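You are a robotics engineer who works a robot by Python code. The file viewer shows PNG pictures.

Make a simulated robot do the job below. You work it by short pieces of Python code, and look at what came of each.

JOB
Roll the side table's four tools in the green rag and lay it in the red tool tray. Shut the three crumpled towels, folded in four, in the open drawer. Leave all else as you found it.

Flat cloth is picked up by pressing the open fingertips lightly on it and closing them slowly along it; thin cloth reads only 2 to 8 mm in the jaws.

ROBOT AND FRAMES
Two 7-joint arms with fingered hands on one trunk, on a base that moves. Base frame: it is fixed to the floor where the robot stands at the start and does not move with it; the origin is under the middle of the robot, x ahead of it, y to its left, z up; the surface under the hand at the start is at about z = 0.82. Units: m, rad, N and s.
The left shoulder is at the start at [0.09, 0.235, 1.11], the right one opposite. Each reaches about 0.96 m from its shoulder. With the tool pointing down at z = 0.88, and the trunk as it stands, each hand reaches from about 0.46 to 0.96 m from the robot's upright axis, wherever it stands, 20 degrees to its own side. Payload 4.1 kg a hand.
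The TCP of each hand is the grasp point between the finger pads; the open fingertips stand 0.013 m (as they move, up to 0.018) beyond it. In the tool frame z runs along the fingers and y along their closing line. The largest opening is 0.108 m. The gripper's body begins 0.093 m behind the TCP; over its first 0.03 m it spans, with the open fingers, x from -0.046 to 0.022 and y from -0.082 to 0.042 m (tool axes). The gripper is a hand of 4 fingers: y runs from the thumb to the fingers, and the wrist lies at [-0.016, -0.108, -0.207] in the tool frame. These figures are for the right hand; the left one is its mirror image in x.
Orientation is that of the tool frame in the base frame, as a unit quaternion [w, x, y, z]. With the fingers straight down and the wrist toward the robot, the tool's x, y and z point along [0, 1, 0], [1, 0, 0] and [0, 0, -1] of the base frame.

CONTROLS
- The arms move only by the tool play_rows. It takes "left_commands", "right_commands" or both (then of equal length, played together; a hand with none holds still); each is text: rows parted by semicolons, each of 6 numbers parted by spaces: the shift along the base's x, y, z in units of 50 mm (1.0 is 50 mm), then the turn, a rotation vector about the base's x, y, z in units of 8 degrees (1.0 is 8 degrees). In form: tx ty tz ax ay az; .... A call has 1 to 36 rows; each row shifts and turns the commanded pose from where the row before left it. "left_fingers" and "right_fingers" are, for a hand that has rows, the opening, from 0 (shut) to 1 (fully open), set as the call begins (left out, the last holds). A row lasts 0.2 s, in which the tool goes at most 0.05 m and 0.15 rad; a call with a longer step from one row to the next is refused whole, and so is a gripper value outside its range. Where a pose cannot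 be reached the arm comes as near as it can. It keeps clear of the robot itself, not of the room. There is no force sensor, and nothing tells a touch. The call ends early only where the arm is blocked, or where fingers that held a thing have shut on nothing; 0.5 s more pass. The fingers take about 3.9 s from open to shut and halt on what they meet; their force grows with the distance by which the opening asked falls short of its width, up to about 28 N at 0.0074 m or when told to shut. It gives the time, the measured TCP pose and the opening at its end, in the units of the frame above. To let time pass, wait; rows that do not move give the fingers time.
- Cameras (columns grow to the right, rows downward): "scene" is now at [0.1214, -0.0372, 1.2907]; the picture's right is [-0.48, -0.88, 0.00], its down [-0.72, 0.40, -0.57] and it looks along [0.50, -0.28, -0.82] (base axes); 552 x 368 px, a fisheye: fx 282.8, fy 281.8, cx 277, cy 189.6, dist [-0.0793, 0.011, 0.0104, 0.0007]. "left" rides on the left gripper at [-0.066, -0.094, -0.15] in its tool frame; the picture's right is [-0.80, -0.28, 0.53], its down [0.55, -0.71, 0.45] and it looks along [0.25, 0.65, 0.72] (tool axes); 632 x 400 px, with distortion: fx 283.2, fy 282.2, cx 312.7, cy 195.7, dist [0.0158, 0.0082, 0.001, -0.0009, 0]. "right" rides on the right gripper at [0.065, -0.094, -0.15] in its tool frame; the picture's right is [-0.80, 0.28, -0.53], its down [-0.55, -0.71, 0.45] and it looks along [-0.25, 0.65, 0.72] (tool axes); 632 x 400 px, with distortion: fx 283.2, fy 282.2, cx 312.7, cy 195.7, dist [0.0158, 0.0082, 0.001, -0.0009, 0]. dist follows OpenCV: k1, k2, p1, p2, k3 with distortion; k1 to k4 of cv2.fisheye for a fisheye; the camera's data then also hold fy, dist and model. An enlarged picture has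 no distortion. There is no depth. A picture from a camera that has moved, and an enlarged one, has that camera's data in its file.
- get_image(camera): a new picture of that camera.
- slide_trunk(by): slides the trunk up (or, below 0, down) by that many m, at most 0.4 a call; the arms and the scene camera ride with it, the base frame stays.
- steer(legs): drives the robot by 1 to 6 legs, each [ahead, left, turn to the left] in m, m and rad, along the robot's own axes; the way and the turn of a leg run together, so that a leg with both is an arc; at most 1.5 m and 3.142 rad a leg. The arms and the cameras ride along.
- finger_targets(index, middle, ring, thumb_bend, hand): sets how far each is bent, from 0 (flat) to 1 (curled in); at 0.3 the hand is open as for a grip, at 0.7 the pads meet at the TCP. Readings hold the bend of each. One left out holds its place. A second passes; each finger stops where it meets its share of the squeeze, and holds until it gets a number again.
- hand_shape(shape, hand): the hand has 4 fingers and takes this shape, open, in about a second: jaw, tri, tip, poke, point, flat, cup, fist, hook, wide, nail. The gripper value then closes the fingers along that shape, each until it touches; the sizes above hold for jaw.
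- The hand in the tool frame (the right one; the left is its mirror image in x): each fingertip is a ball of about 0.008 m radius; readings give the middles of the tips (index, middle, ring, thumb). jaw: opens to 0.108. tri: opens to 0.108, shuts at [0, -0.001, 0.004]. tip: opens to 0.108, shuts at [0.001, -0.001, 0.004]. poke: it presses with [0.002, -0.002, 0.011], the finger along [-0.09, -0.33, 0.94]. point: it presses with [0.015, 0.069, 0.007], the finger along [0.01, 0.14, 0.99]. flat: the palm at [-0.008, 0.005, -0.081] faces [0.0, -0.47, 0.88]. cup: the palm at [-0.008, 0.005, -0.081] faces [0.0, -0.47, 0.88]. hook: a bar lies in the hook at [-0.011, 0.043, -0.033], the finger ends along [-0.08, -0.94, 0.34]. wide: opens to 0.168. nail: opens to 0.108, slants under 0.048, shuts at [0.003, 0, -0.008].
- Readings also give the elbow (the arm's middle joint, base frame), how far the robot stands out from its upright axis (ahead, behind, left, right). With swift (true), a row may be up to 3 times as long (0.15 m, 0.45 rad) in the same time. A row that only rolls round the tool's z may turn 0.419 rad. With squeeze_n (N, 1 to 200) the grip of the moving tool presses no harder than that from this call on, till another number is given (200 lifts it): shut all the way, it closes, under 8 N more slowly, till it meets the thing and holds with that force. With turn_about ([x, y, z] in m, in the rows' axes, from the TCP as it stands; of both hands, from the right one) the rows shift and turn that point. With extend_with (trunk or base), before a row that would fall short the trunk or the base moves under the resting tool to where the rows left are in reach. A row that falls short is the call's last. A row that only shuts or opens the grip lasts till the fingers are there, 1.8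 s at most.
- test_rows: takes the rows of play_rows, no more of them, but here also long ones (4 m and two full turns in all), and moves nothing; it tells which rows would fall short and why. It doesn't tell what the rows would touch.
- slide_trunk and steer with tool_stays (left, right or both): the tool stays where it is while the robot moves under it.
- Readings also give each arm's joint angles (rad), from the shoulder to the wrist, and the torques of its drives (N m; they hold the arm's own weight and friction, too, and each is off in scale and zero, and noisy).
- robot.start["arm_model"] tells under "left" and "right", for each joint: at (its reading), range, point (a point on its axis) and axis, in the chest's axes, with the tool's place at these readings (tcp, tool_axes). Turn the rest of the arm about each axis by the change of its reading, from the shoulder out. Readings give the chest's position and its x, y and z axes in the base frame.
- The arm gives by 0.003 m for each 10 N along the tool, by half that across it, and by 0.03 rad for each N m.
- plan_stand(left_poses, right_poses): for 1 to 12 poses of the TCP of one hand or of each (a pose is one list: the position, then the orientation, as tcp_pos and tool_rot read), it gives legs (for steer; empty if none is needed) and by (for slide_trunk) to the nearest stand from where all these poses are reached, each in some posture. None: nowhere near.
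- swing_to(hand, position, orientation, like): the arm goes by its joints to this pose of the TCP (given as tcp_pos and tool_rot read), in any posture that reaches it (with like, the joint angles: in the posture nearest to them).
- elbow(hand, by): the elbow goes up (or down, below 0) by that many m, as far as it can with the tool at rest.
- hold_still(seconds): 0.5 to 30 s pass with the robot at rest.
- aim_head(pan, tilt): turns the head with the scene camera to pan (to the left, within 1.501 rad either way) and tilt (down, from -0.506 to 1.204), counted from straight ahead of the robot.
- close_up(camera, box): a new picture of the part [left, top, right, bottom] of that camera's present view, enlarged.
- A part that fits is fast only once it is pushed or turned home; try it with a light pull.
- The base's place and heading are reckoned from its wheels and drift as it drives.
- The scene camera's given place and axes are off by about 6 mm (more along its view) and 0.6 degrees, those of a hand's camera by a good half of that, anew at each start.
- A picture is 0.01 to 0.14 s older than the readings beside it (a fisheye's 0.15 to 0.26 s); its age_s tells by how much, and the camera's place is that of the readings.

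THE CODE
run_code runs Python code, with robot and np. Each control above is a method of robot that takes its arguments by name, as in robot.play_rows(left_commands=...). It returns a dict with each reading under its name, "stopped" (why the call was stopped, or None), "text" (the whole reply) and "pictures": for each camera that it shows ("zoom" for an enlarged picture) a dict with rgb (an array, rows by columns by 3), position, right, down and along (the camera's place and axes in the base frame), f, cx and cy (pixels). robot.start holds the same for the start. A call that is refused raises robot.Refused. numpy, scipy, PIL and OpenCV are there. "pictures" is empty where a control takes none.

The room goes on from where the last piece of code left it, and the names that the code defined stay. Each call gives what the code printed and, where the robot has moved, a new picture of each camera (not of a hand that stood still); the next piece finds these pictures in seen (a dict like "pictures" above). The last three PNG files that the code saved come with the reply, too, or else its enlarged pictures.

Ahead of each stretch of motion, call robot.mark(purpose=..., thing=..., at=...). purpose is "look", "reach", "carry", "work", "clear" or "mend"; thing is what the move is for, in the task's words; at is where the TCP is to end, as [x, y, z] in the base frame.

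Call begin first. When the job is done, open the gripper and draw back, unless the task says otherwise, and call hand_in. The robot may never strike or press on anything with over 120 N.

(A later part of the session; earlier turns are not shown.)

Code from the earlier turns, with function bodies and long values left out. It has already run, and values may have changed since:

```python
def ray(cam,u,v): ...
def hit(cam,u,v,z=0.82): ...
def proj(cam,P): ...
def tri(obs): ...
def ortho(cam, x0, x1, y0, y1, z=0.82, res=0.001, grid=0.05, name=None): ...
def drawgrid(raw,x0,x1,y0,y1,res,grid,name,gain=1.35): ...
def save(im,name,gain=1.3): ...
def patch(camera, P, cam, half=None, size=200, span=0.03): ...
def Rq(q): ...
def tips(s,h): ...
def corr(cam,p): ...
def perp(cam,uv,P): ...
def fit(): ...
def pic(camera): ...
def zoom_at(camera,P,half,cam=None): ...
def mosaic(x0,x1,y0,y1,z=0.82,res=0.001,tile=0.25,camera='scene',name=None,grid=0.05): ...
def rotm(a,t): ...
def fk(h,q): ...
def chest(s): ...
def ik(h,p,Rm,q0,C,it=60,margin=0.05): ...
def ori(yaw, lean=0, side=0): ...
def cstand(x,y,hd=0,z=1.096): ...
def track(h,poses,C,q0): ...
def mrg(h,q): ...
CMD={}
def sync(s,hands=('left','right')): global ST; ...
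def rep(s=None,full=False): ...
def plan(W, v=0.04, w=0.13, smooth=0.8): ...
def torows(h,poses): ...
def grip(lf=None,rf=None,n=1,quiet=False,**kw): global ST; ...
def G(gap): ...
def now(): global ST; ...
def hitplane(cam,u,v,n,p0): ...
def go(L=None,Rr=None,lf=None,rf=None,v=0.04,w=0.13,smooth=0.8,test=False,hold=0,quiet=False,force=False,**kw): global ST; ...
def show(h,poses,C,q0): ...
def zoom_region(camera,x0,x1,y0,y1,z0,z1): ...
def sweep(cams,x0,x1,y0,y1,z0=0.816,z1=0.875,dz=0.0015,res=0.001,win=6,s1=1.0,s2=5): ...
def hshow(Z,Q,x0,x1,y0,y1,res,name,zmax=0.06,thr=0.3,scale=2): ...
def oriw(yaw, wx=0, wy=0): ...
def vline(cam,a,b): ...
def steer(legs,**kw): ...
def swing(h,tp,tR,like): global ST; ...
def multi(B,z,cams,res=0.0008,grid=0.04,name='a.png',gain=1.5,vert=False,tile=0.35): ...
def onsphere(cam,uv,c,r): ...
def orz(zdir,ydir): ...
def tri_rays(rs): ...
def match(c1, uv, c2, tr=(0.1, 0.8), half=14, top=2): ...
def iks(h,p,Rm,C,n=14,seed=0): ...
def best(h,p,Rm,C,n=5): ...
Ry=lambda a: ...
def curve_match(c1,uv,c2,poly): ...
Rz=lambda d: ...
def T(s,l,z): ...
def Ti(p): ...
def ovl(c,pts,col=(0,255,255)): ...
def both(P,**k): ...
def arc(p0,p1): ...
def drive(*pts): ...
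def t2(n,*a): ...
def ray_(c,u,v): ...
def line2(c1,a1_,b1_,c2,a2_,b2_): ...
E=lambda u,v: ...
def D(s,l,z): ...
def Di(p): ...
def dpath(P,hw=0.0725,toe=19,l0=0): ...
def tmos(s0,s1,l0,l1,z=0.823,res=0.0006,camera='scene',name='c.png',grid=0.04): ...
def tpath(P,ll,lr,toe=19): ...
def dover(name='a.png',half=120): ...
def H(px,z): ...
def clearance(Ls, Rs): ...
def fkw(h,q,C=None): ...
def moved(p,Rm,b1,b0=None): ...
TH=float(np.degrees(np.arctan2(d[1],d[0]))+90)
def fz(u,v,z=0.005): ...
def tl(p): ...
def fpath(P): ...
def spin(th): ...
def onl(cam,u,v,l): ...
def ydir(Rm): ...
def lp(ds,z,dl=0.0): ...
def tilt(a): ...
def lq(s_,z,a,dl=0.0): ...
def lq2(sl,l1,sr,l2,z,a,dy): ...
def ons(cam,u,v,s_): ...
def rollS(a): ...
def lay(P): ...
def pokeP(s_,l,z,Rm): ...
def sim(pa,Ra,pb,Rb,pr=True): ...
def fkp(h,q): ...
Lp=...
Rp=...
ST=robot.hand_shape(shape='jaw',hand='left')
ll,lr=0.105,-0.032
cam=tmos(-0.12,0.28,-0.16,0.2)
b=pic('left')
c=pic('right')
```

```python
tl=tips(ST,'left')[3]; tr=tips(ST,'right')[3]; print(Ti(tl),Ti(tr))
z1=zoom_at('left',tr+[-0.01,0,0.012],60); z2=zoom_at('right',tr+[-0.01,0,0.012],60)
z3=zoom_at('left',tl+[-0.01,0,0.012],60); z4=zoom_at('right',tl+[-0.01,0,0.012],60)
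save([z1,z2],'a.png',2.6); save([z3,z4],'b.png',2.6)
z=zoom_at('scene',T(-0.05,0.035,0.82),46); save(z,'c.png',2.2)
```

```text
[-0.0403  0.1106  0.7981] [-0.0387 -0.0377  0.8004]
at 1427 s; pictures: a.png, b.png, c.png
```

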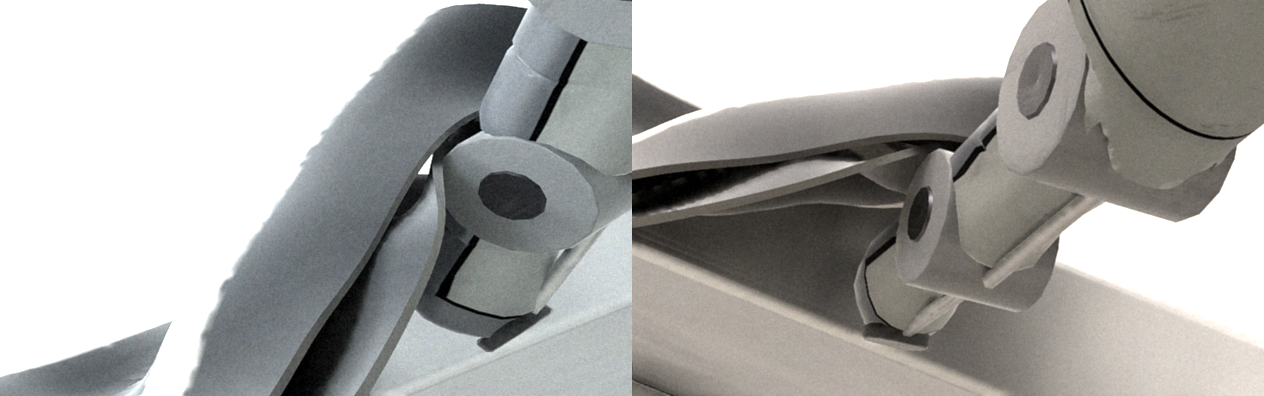

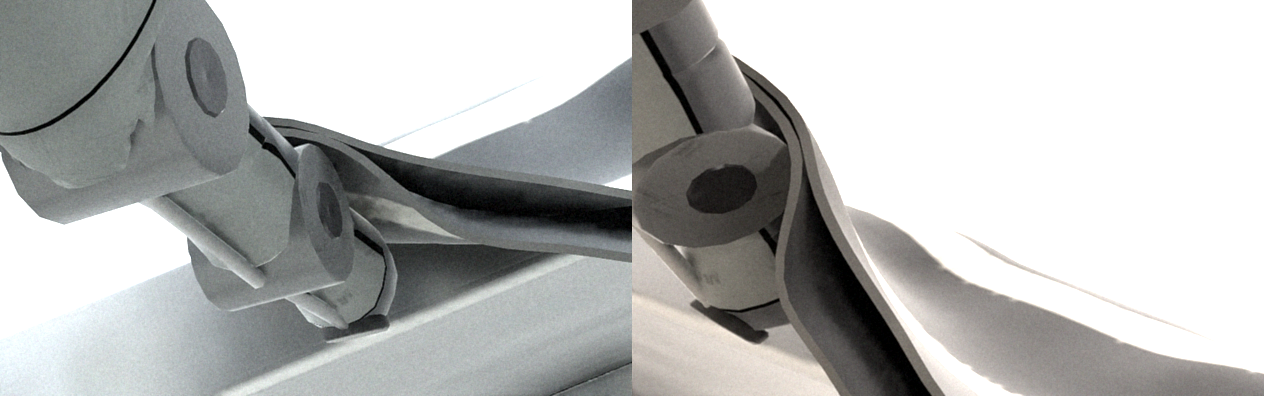

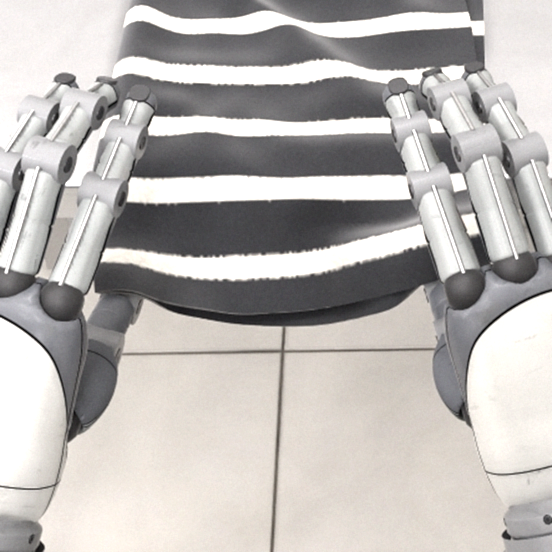

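```python
both([(-0.042,0.829)],v=0.002,lf=0,rf=0,squeeze_n=12,hold=4)
rep(full=True)
cam=tmos(-0.12,0.28,-0.16,0.2)
pl=CMD['left'][0]; pr=CMD['right'][0]
save([zoom_at('left',pr+[-0.01,0,0.0],70),zoom_at('right',pl+[-0.01,0,0.0],70)],'a.png',2.4)
b=pic('left'); c=pic('right'); save([b,c],'b.png',1.8)
```

```text
l [0.2407, -0.0337, 0.8301] err [-1.8, -0.5, 1.1] 0.1deg gap 0.0 q [0.43, 0.59, -1.15, 1.18, -1.98, -1.3, 2.79] elb [-0.09, 0.3, 0.92]
r [0.2291, -0.1698, 0.8299] err [0.0, -0.2, 0.9] 0.3deg gap 0.0213 q [0.58, 0.4, -1.36, 1.08, -1.81, -1.38, 2.64] elb [-0.13, -0.46, 0.92]
t 1436.6 stopped None base [-0.3852, -0.0869, -0.111] chest z 1.215
l [0.2407, -0.0337, 0.8301] err [-1.8, -0.5, 1.1] 0.1deg gap 0.0 q [0.43, 0.59, -1.15, 1.18, -1.98, -1.3, 2.79] elb [-0.09, 0.3, 0.92]
   tips [[-0.0089, 0.0017, 0.0033], [0.009, 0.0027, 0.0049], [0.0272, 0.0001, 0.0012], [-0.0011, -0.0101, 0.004]] bend [0.7, 0.71, 0.72, 0.7] tq [16.87, 5.96, 4.38, 7.2, 0.69, -0.94, 0.03]
r [0.2291, -0.1698, 0.8299] err [0.0, -0.2, 0.9] 0.3deg gap 0.0213 q [0.58, 0.4, -1.36, 1.08, -1.81, -1.38, 2.64] elb [-0.13, -0.46, 0.92]
   tips [[0.0073, 0.0436, 0.0078], [-0.0101, 0.0068, 0.0072], [-0.0267, 0.0236, 0.0009], [0.0027, 0.0019, 0.001]] bend [0.39, 0.68, 0.58, 0.74] tq [15.25, 3.15, 5.26, 4.65, 0.2, -0.98, 0.06]
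t 1436.6 stopped None base [-0.3852, -0.0869, -0.111] chest z 1.215
at 1437 s; pictures: scene, right, left, c.png, a.png, b.png
```

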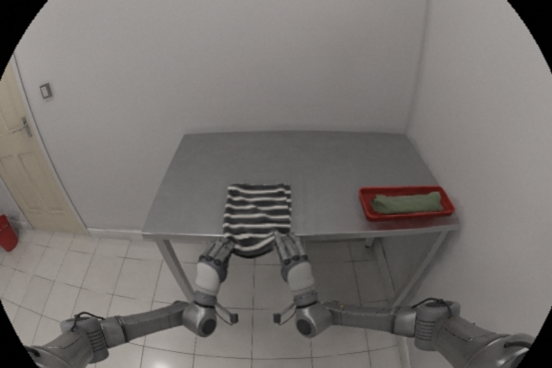

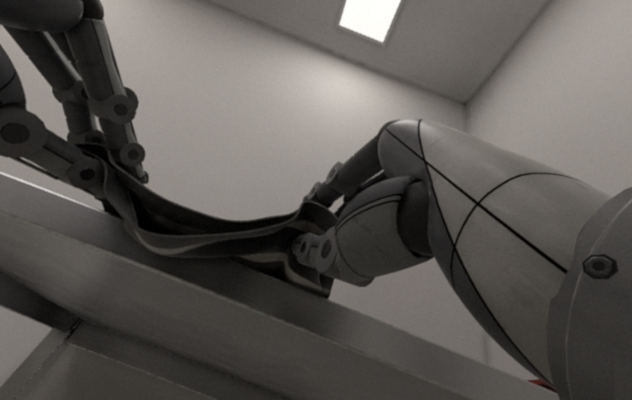

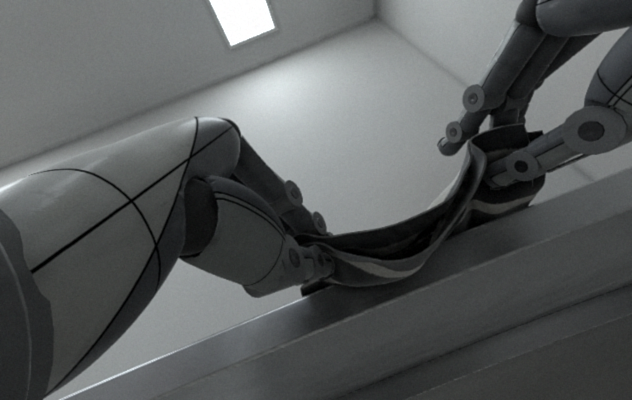

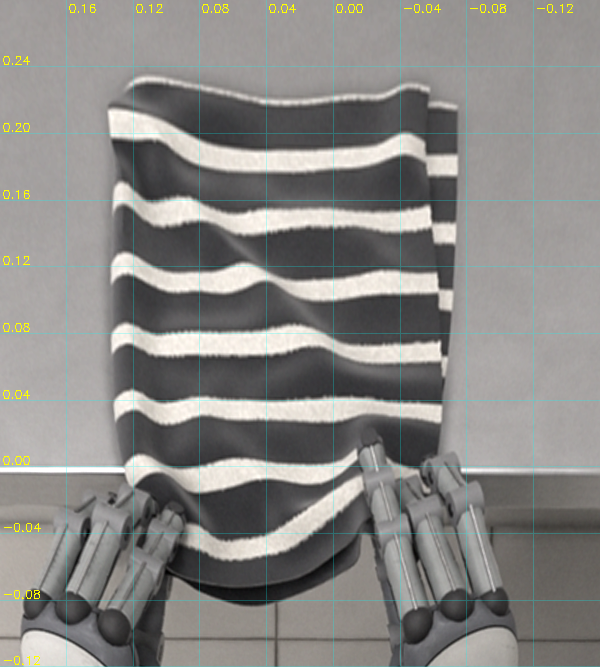

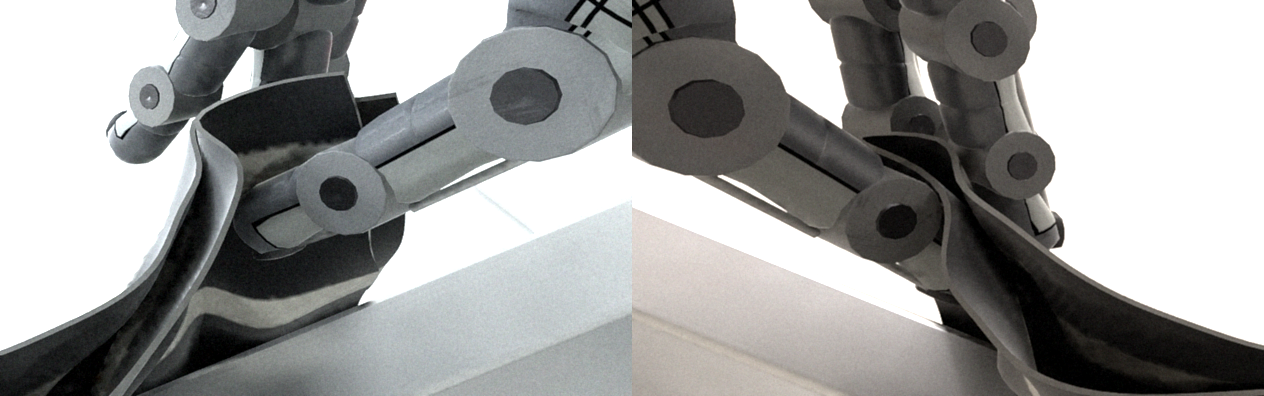

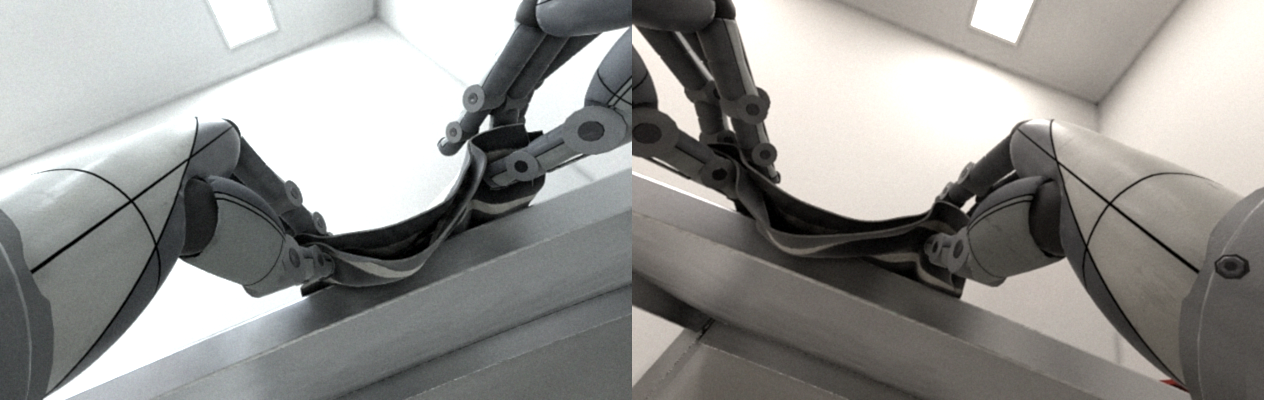

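```python
robot.mark(purpose='mend',thing='black striped towel: right pinch',at=CMD['right'][0].tolist())
grip(rf=G(0.032),squeeze_n=12)
save([zoom_at('left',pr+[-0.01,0,0.0],80),zoom_at('right',pr+[-0.01,0,0.0],80)],'a.png',2.4)
```

```text
l [0.2407, -0.0337, 0.8301] err [-1.8, -0.5, 1.1] 0.1deg gap 0.0 q [0.43, 0.59, -1.15, 1.18, -1.98, -1.3, 2.79] elb [-0.09, 0.3, 0.92]
   tips [[-0.0089, 0.0017, 0.0033], [0.009, 0.0027, 0.0049], [0.0272, 0.0001, 0.0012], [-0.0011, -0.0101, 0.004]] bend [0.7, 0.71, 0.72, 0.7] tq [16.98, 5.69, 4.4, 7.21, 0.67, -0.92, 0.04]
r [0.2291, -0.1697, 0.8299] err [0.0, -0.1, 0.9] 0.3deg gap 0.0319 q [0.58, 0.4, -1.36, 1.08, -1.81, -1.38, 2.64] elb [-0.13, -0.46, 0.92]
   tips [[0.0085, 0.0232, 0.0035], [-0.0102, 0.0238, 0.0036], [-0.0279, 0.0241, 0.0006], [-0.0021, -0.0251, 0.0032]] bend [0.58, 0.58, 0.58, 0.58] tq [15.51, 3.04, 5.39, 4.59, 0.2, -0.94, 0.09]
t 1437.9 stopped None base [-0.3852, -0.0869, -0.111] chest z 1.215
at 1438 s; pictures: scene, right, a.png
```

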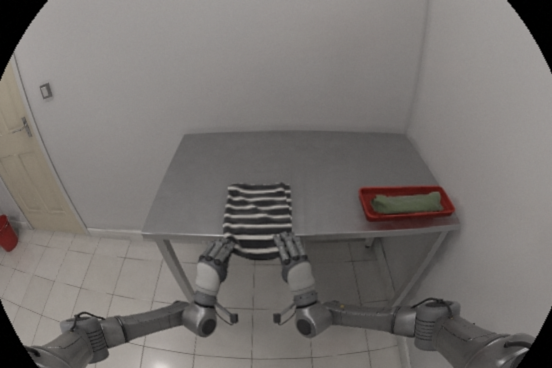

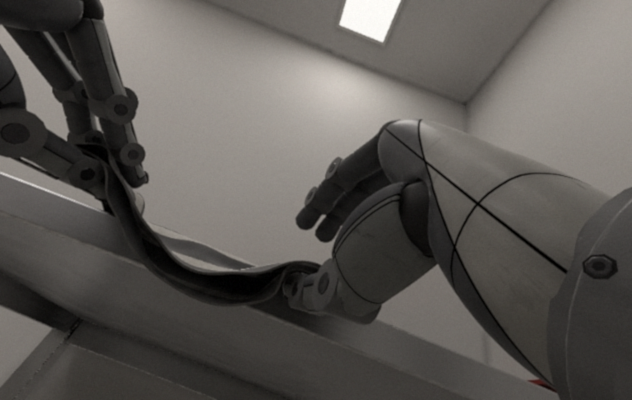

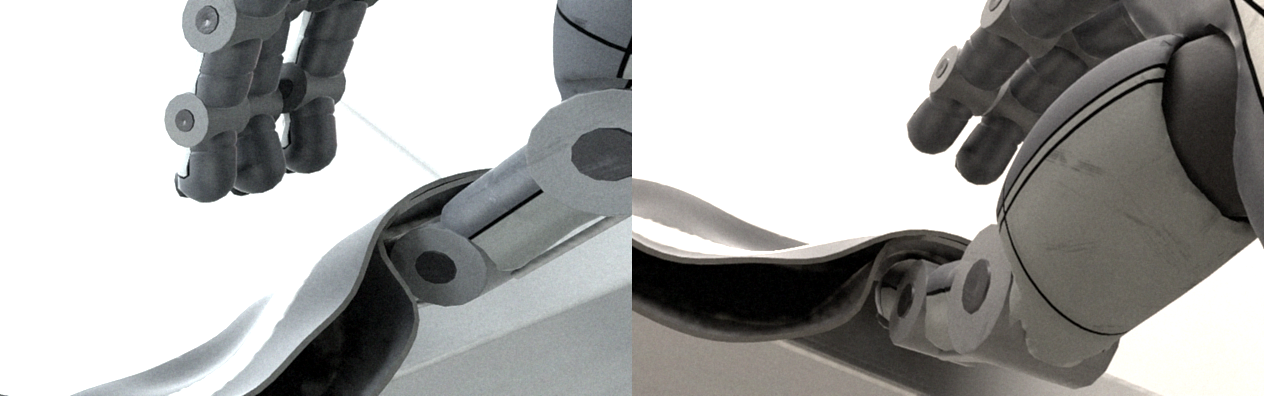

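```python
grip(rf=0,squeeze_n=12)
save([zoom_at('left',pr+[-0.01,0,0.0],70),zoom_at('right',pr+[-0.01,0,0.0],70)],'a.png',2.4)
cam=tmos(-0.12,0.28,-0.16,0.2)
```

```text
l [0.2407, -0.0337, 0.8302] err [-1.8, -0.5, 1.2] 0.1deg gap 0.0 q [0.43, 0.59, -1.15, 1.18, -1.98, -1.3, 2.79] elb [-0.09, 0.3, 0.92]
   tips [[-0.0089, 0.0017, 0.0033], [0.009, 0.0027, 0.0049], [0.0272, 0.0001, 0.0012], [-0.0011, -0.0101, 0.004]] bend [0.7, 0.71, 0.72, 0.7] tq [16.91, 5.71, 4.28, 7.12, 0.69, -0.93, 0.03]
r [0.2291, -0.1697, 0.8299] err [0.0, -0.1, 0.9] 0.3deg gap 0.0 q [0.58, 0.4, -1.36, 1.08, -1.81, -1.38, 2.64] elb [-0.13, -0.46, 0.92]
   tips [[0.0088, 0.0036, 0.0049], [-0.0093, 0.0042, 0.0059], [-0.0266, 0.0001, 0.0007], [0.0002, -0.0128, 0.0044]] bend [0.7, 0.7, 0.72, 0.7] tq [15.27, 3.19, 4.81, 4.64, 0.21, -0.95, 0.07]
t 1439.6 stopped None base [-0.3852, -0.0869, -0.111] chest z 1.215
at 1440 s; pictures: scene, right, a.png, c.png
```

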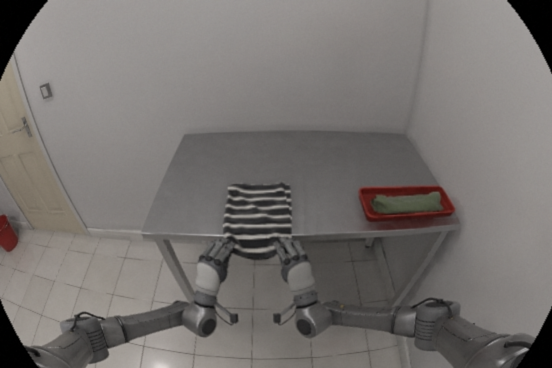

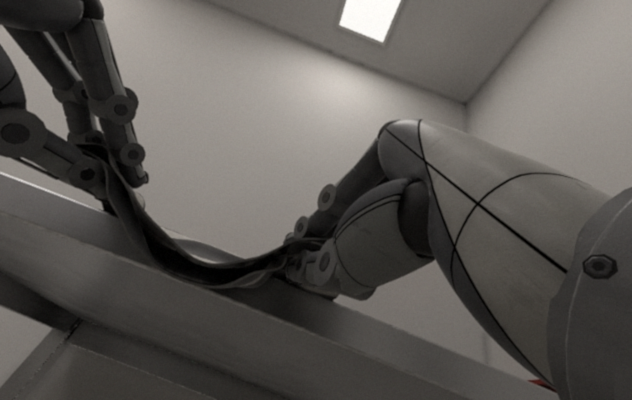

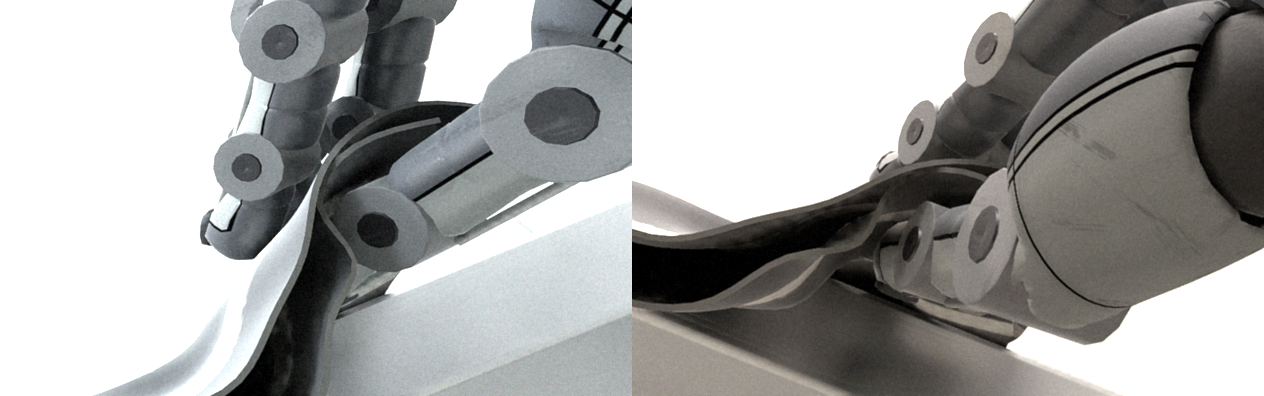

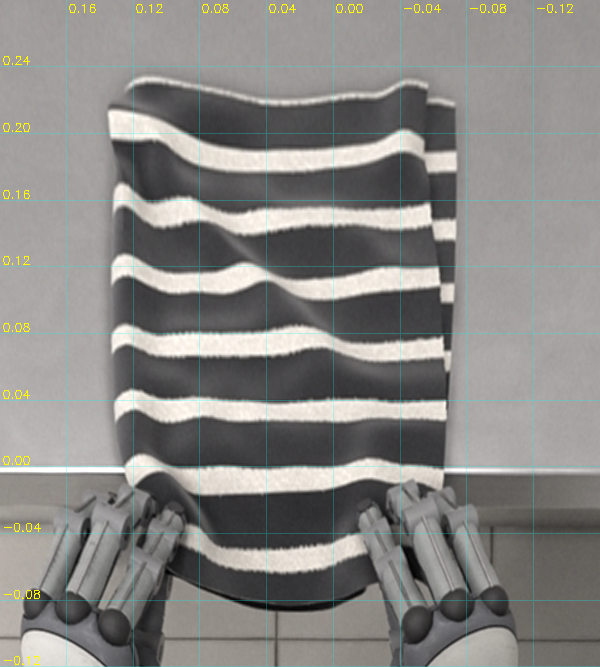

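```python
robot.mark(purpose='work',thing='black striped towel: second fold',at=T(-0.072,0.111,1.025).tolist())
L0,R0_=tpath([(-0.042,0.835,87)],0.109,-0.036)
ll,lr=0.111,-0.038
L1,R1_=tpath([(-0.044,0.88,75),(-0.053,0.96,52),(-0.064,1.04,34),(-0.072,1.10,24)],ll,lr)
go(L0+L1,R0_+R1_,v=0.025)
rep(full=True)
z=zoom_at('scene',T(-0.06,0.035,0.96),110); save(z,'c.png',1.8)
b=pic('left'); c=pic('right'); save([b,c],'b.png',1.6)
```

```text
l [0.2116, -0.0246, 1.1012] err [-1.6, -0.3, 1.2] 0.3deg gap 0.0 q [0.89, 1.08, -0.93, 2.49, 0.32, -1.33, 1.64] elb [-0.01, 0.4, 1.14]
r [0.1989, -0.1723, 1.1013] err [0.3, 0.3, 1.3] 0.7deg gap 0.0 q [0.96, 0.66, -0.94, 2.38, 0.23, -1.61, 1.52] elb [-0.03, -0.53, 1.07]
t 1442.9 stopped None base [-0.3852, -0.0869, -0.111] chest z 1.2146
l [0.2116, -0.0246, 1.1012] err [-1.6, -0.3, 1.2] 0.3deg gap 0.0 q [0.89, 1.08, -0.93, 2.49, 0.32, -1.33, 1.64] elb [-0.01, 0.4, 1.14]
   tips [[-0.0089, 0.0017, 0.0033], [0.009, 0.0027, 0.0049], [0.0272, 0.0001, 0.0012], [-0.0011, -0.0101, 0.004]] bend [0.7, 0.71, 0.72, 0.7] tq [18.3, 8.28, 6.92, 3.86, -1.45, 0.33, 0.01]
r [0.1989, -0.1723, 1.1013] err [0.3, 0.3, 1.3] 0.7deg gap 0.0 q [0.96, 0.66, -0.94, 2.38, 0.23, -1.61, 1.52] elb [-0.03, -0.53, 1.07]
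   tips [[0.0096, 0.0005, 0.0046], [-0.0094, 0.0033, 0.005], [-0.0271, -0.0003, -0.0001], [0.0002, -0.0128, 0.0044]] bend [0.7, 0.71, 0.72, 0.7] tq [17.97, 6.35, 7.26, 2.34, -1.52, 0.46, 0.08]
t 1442.9 stopped None base [-0.3852, -0.0869, -0.111] chest z 1.2146
at 1443 s; pictures: scene, right, left, c.png, b.png
```

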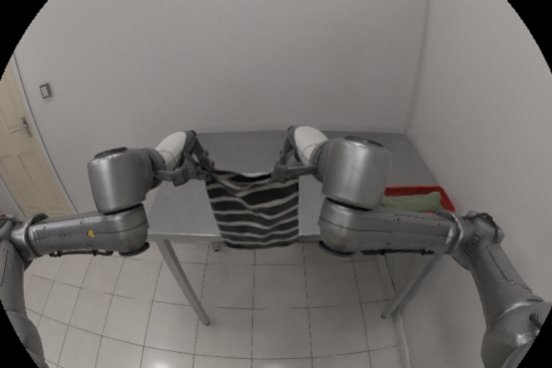

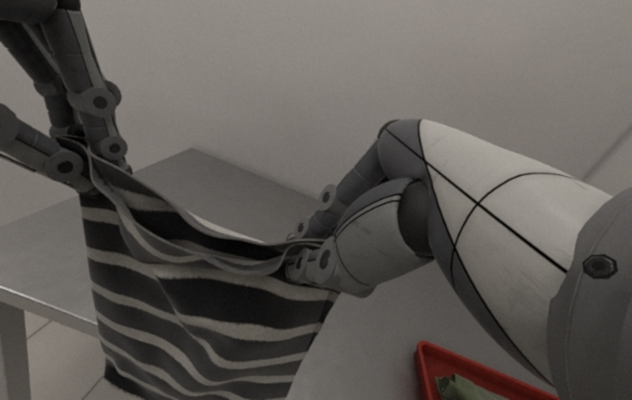

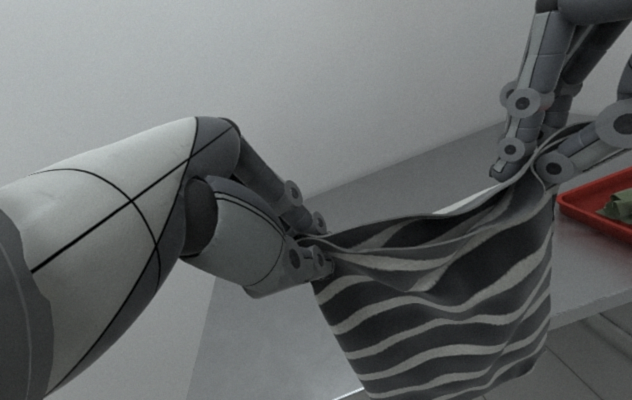

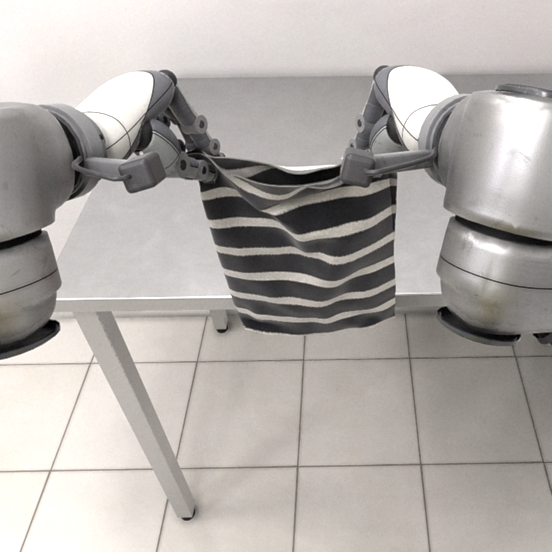

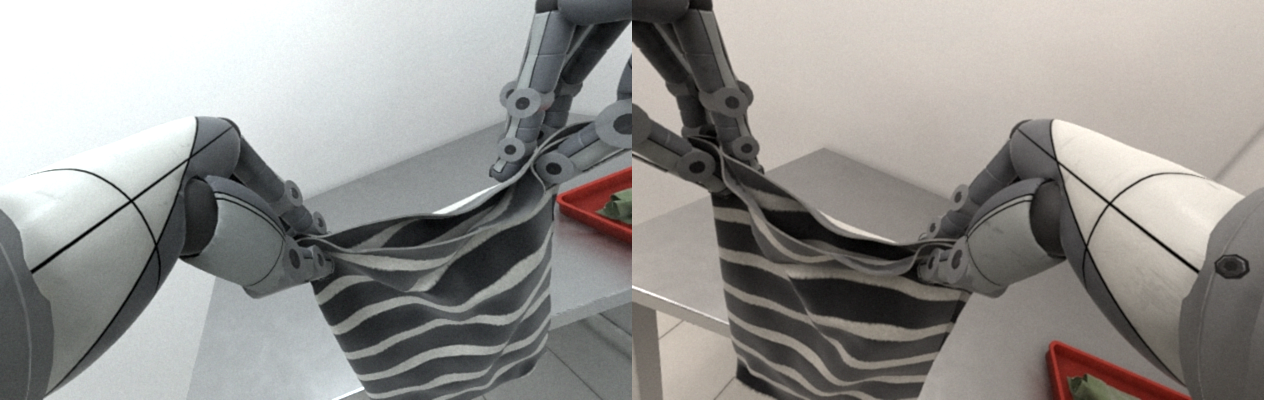

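```python
ll,lr=0.113,-0.041
Lp,Rp=tpath([(-0.07,1.03,22),(0,1.025,25),(0.07,1.005,28),(0.122,0.968,32),(0.148,0.95,34)],ll,lr)
go(Lp,Rp,v=0.022)
cam=tmos(-0.12,0.28,-0.16,0.2)
b=pic('left'); c=pic('right'); save([b,c],'b.png',1.6)
z=zoom_at('scene',T(0.04,0.035,0.85),70); save(z,'a.png',1.8)
```

```text
l [0.4304, -0.0445, 0.9515] err [-2.0, -0.6, 1.5] 0.2deg gap 0.0 q [0.77, 0.71, -0.95, 1.58, -0.11, -0.65, 1.54] elb [0.01, 0.3, 1.02]
r [0.4171, -0.197, 0.9509] err [-0.2, 0.2, 0.9] 0.4deg gap 0.0 q [0.84, 0.49, -0.98, 1.48, -0.16, -0.75, 1.51] elb [-0.04, -0.48, 1.01]
t 1449.1 stopped None base [-0.3852, -0.0869, -0.111] chest z 1.2152
at 1450 s; pictures: scene, right, left, c.png, b.png, a.png
```

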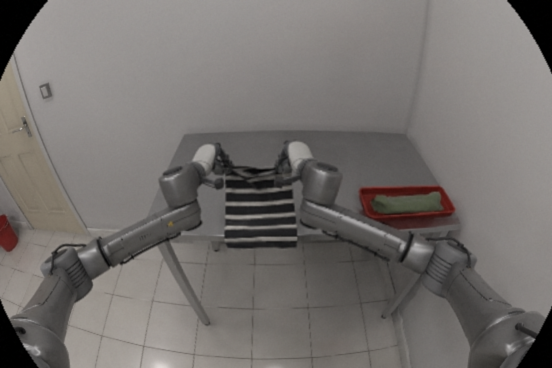

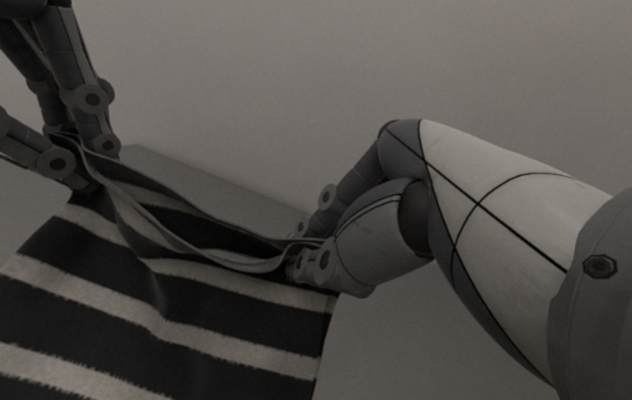

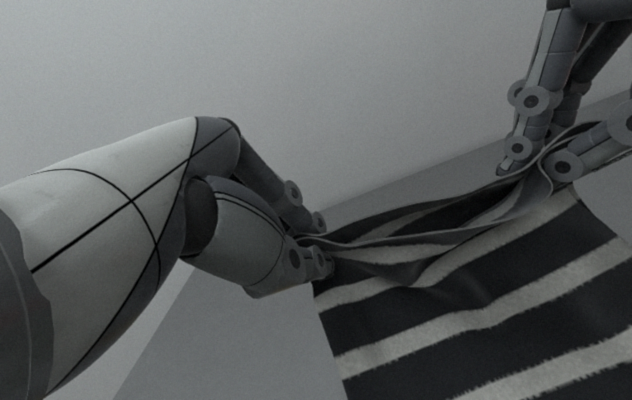

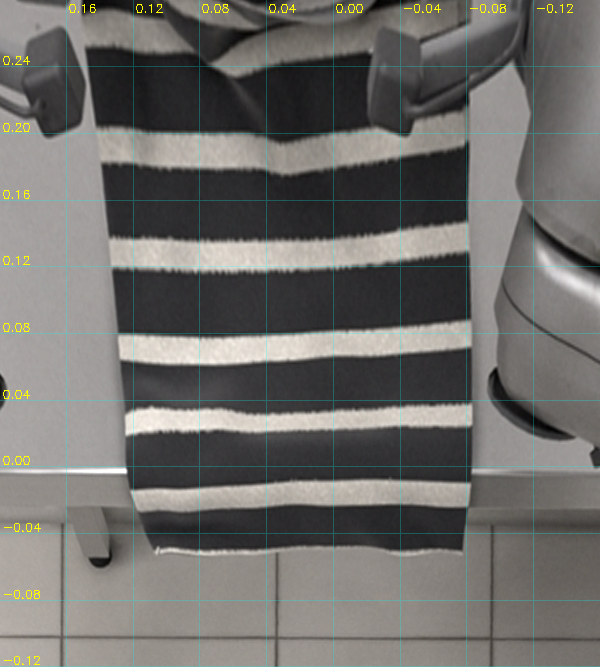

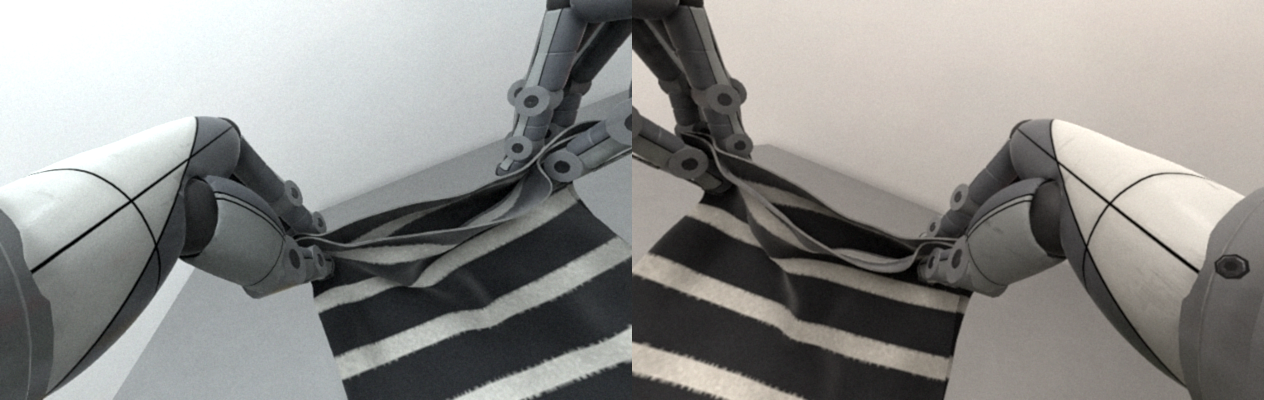

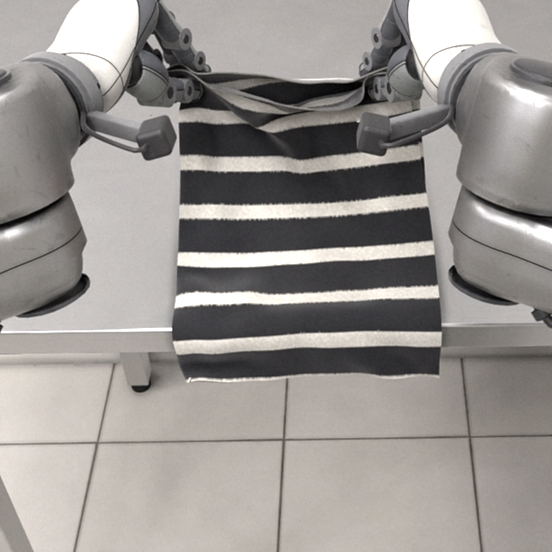

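```python
ll,lr=0.111,-0.043
Lp,Rp=tpath([(0.188,0.948,35)],ll,lr)
go(Lp,Rp,v=0.012)
cam=tmos(-0.12,0.28,-0.16,0.2)
z=zoom_at('scene',T(0.0,0.025,0.82),45); save(z,'a.png',1.8)
```

```text
l [0.4698, -0.0505, 0.9497] err [-2.2, -0.7, 1.7] 0.4deg gap 0.0 q [0.83, 0.65, -0.95, 1.42, -0.12, -0.56, 1.54] elb [0.03, 0.28, 1.03]
r [0.4566, -0.2026, 0.9488] err [-0.3, 0.5, 0.8] 0.6deg gap 0.0 q [0.9, 0.44, -0.97, 1.31, -0.18, -0.64, 1.53] elb [-0.02, -0.46, 1.02]
t 1451.4 stopped None base [-0.3852, -0.0869, -0.111] chest z 1.2143
at 1451 s; pictures: scene, right, left, c.png, a.png
```

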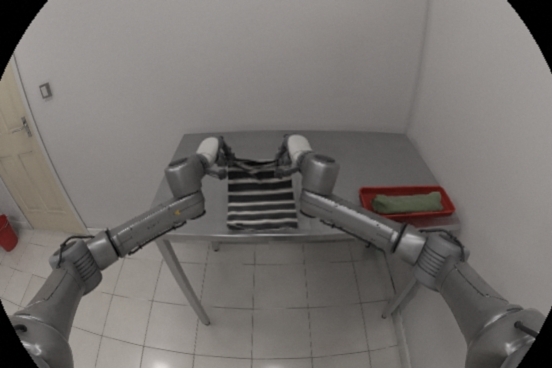

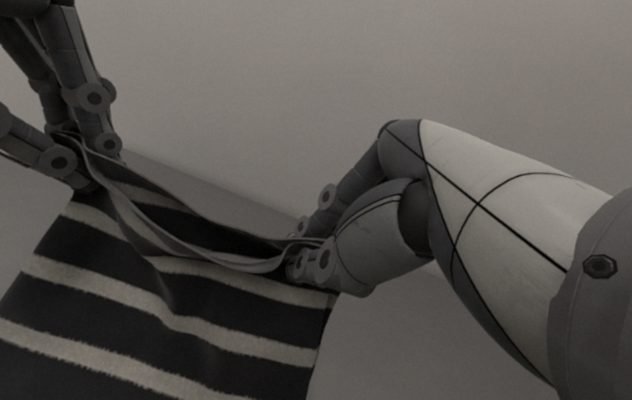

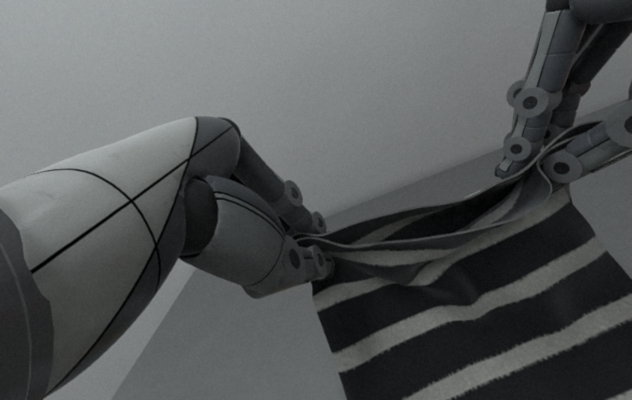

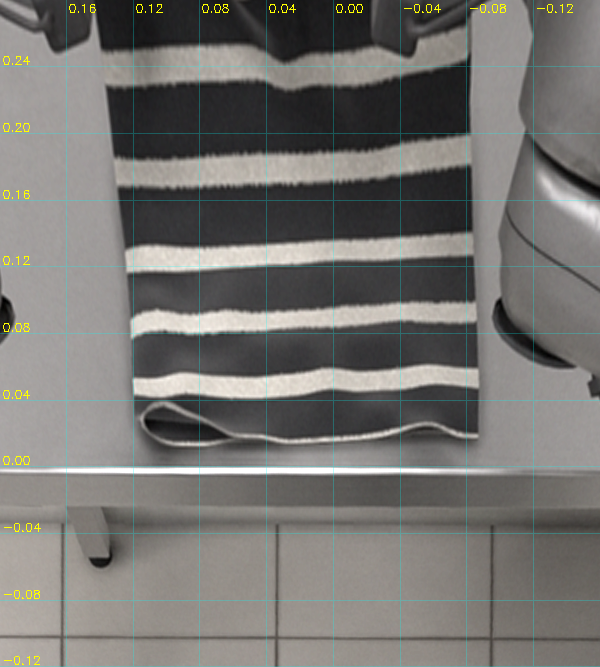

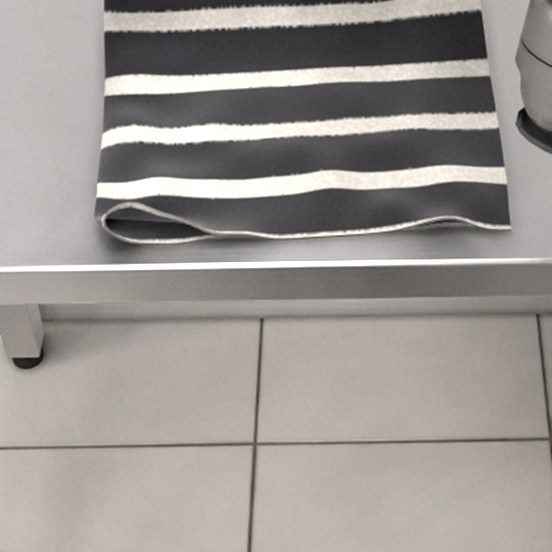

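```python
P=[(0.154,0.944,37),(0.109,0.929,41),(0.074,0.899,45),(0.055,0.869,48)]
dls=[-0.002,-0.006,-0.009,-0.011]
Lp=[];Rp=[]
for p_,d_ in zip(P,dls):
    a_,b_=tpath([p_],0.111+d_,-0.043+d_); Lp+=a_; Rp+=b_
ll,lr=0.100,-0.054
go(Lp,Rp,v=0.018)
cam=tmos(-0.08,0.24,-0.16,0.2)
b=pic('left'); c=pic('right'); save([b,c],'b.png',1.6)
z=zoom_at('scene',T(0.07,0.02,0.83),50); save(z,'a.png',1.8)
```

```text
l [0.336, -0.0476, 0.8701] err [-2.6, 0.1, 1.1] 0.4deg gap 0.0 q [0.32, 0.47, -0.65, 1.57, -0.96, -0.42, 1.76] elb [-0.12, 0.27, 0.89]
r [0.3232, -0.2003, 0.8704] err [-0.3, 0.7, 1.4] 0.3deg gap 0.0 q [0.45, 0.41, -0.84, 1.5, -0.98, -0.57, 1.83] elb [-0.16, -0.47, 0.9]
t 1454.3 stopped None base [-0.3852, -0.0869, -0.111] chest z 1.2147
at 1454 s; pictures: scene, right, left, c.png, b.png, a.png
```

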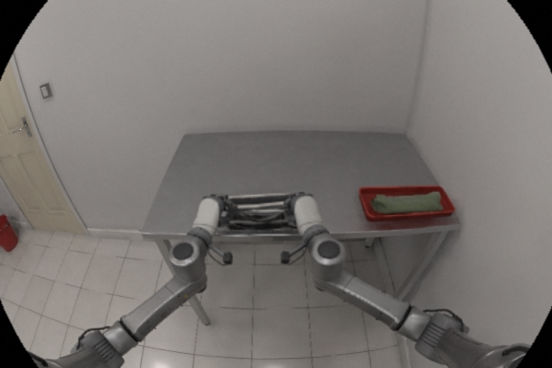

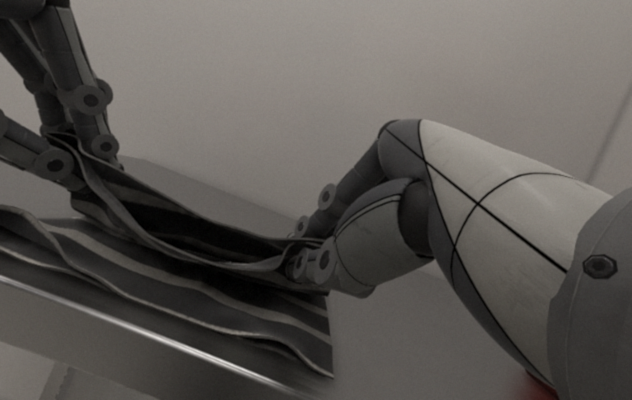

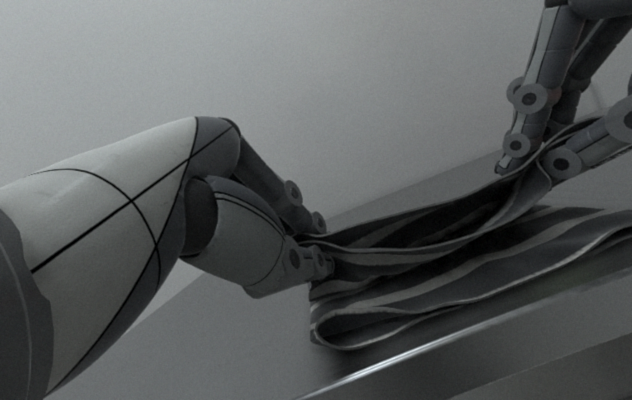

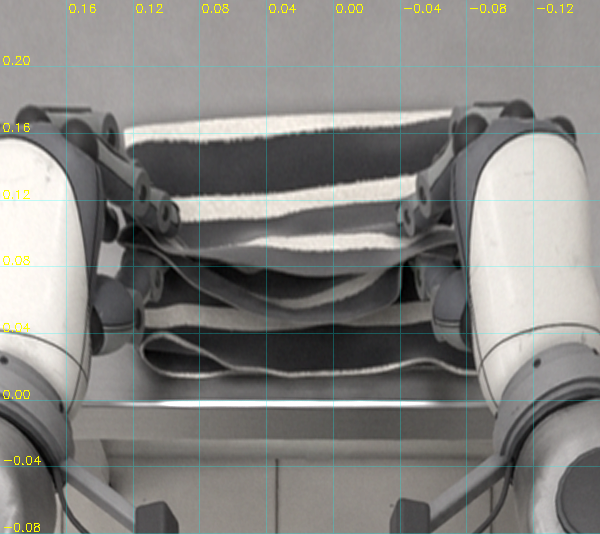

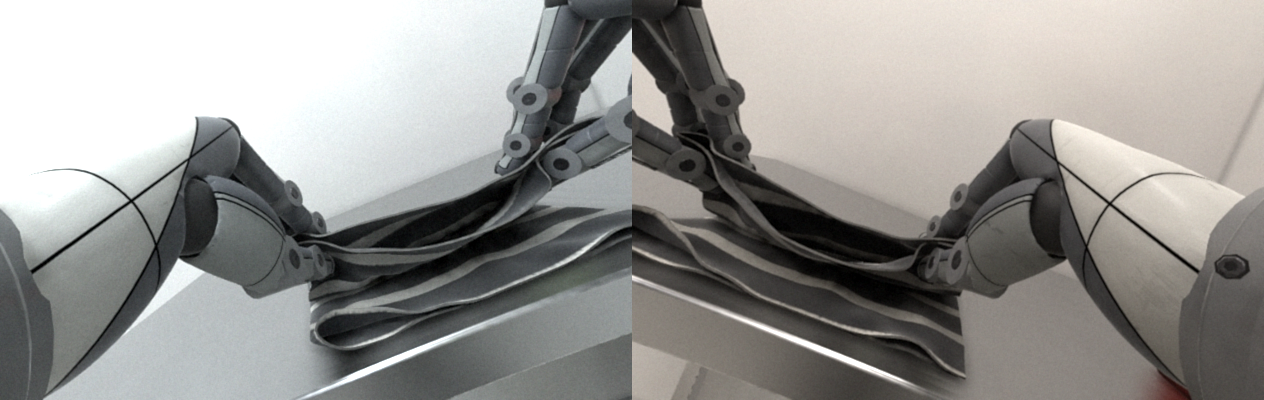

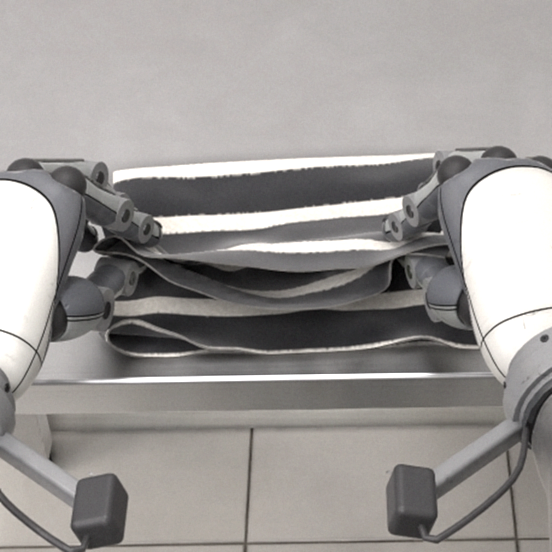

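```python
RLf,RRf=ori(TH,50,-19),ori(TH,50,19)
go([(T(0.048,ll,0.850),RLf)],[(T(0.051,lr,0.850),RRf)],v=0.012)
robot.mark(purpose='clear',thing='black striped towel',at=T(0.0,ll,0.865).tolist())
grip(lf=G(0.022),rf=G(0.022))
print([Ti(p) for p in tips(ST,'left')]); print([Ti(p) for p in tips(ST,'right')])
cam=tmos(-0.08,0.24,-0.16,0.2)
b=pic('left'); c=pic('right'); save([b,c],'b.png',1.9)
z=zoom_at('scene',T(0.07,0.02,0.83),50); save(z,'a.png',1.8)
```

```text
l [0.3293, -0.0479, 0.851] err [-2.3, -0.9, 1.0] 0.4deg gap 0.0 q [0.25, 0.39, -0.55, 1.5, -1.21, -0.3, 1.9] elb [-0.15, 0.25, 0.87]
r [0.3192, -0.2006, 0.8513] err [-0.3, -0.0, 1.3] 0.3deg gap 0.0 q [0.41, 0.38, -0.81, 1.44, -1.16, -0.51, 1.96] elb [-0.17, -0.46, 0.89]
t 1455.7 stopped None base [-0.3852, -0.0869, -0.111] chest z 1.2148
l [0.3293, -0.0478, 0.8513] err [-2.3, -0.8, 1.3] 0.4deg gap 0.022 q [0.26, 0.39, -0.55, 1.5, -1.21, -0.3, 1.9] elb [-0.15, 0.25, 0.87]
   tips [[-0.008, 0.0194, 0.0039], [0.0102, 0.0188, 0.0046], [0.0276, 0.019, 0.0004], [0.0008, -0.0195, 0.0028]] bend [0.61, 0.61, 0.62, 0.61] tq [16.84, 3.35, 3.47, 10.46, -0.02, -0.15, 0.04]
r [0.3193, -0.2004, 0.8512] err [-0.2, 0.2, 1.2] 0.4deg gap 0.0228 q [0.41, 0.38, -0.81, 1.44, -1.16, -0.51, 1.97] elb [-0.17, -0.46, 0.89]
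   tips [[0.0093, 0.0184, 0.0041], [-0.0103, 0.0188, 0.0043], [-0.027, 0.019, -0.0001], [-0.0018, -0.02, 0.0032]] bend [0.62, 0.61, 0.62, 0.61] tq [15.23, 2.96, 5.27, 7.33, -0.44, -0.29, 0.07]
t 1456.7 stopped None base [-0.3852, -0.0869, -0.111] chest z 1.2148
[array([0.0592, 0.0903, 0.8655]), array([0.0637, 0.1073, 0.8607]), array([0.0651, 0.1251, 0.8597]), array([0.0355, 0.0987, 0.8345])]
[array([ 0.0633, -0.0436,  0.8647]), array([ 0.0686, -0.0621,  0.8609]), array([ 0.0698, -0.0793,  0.8603]), array([ 0.0407, -0.0546,  0.8336])]
at 1457 s; pictures: scene, right, left, c.png, b.png, a.png
```

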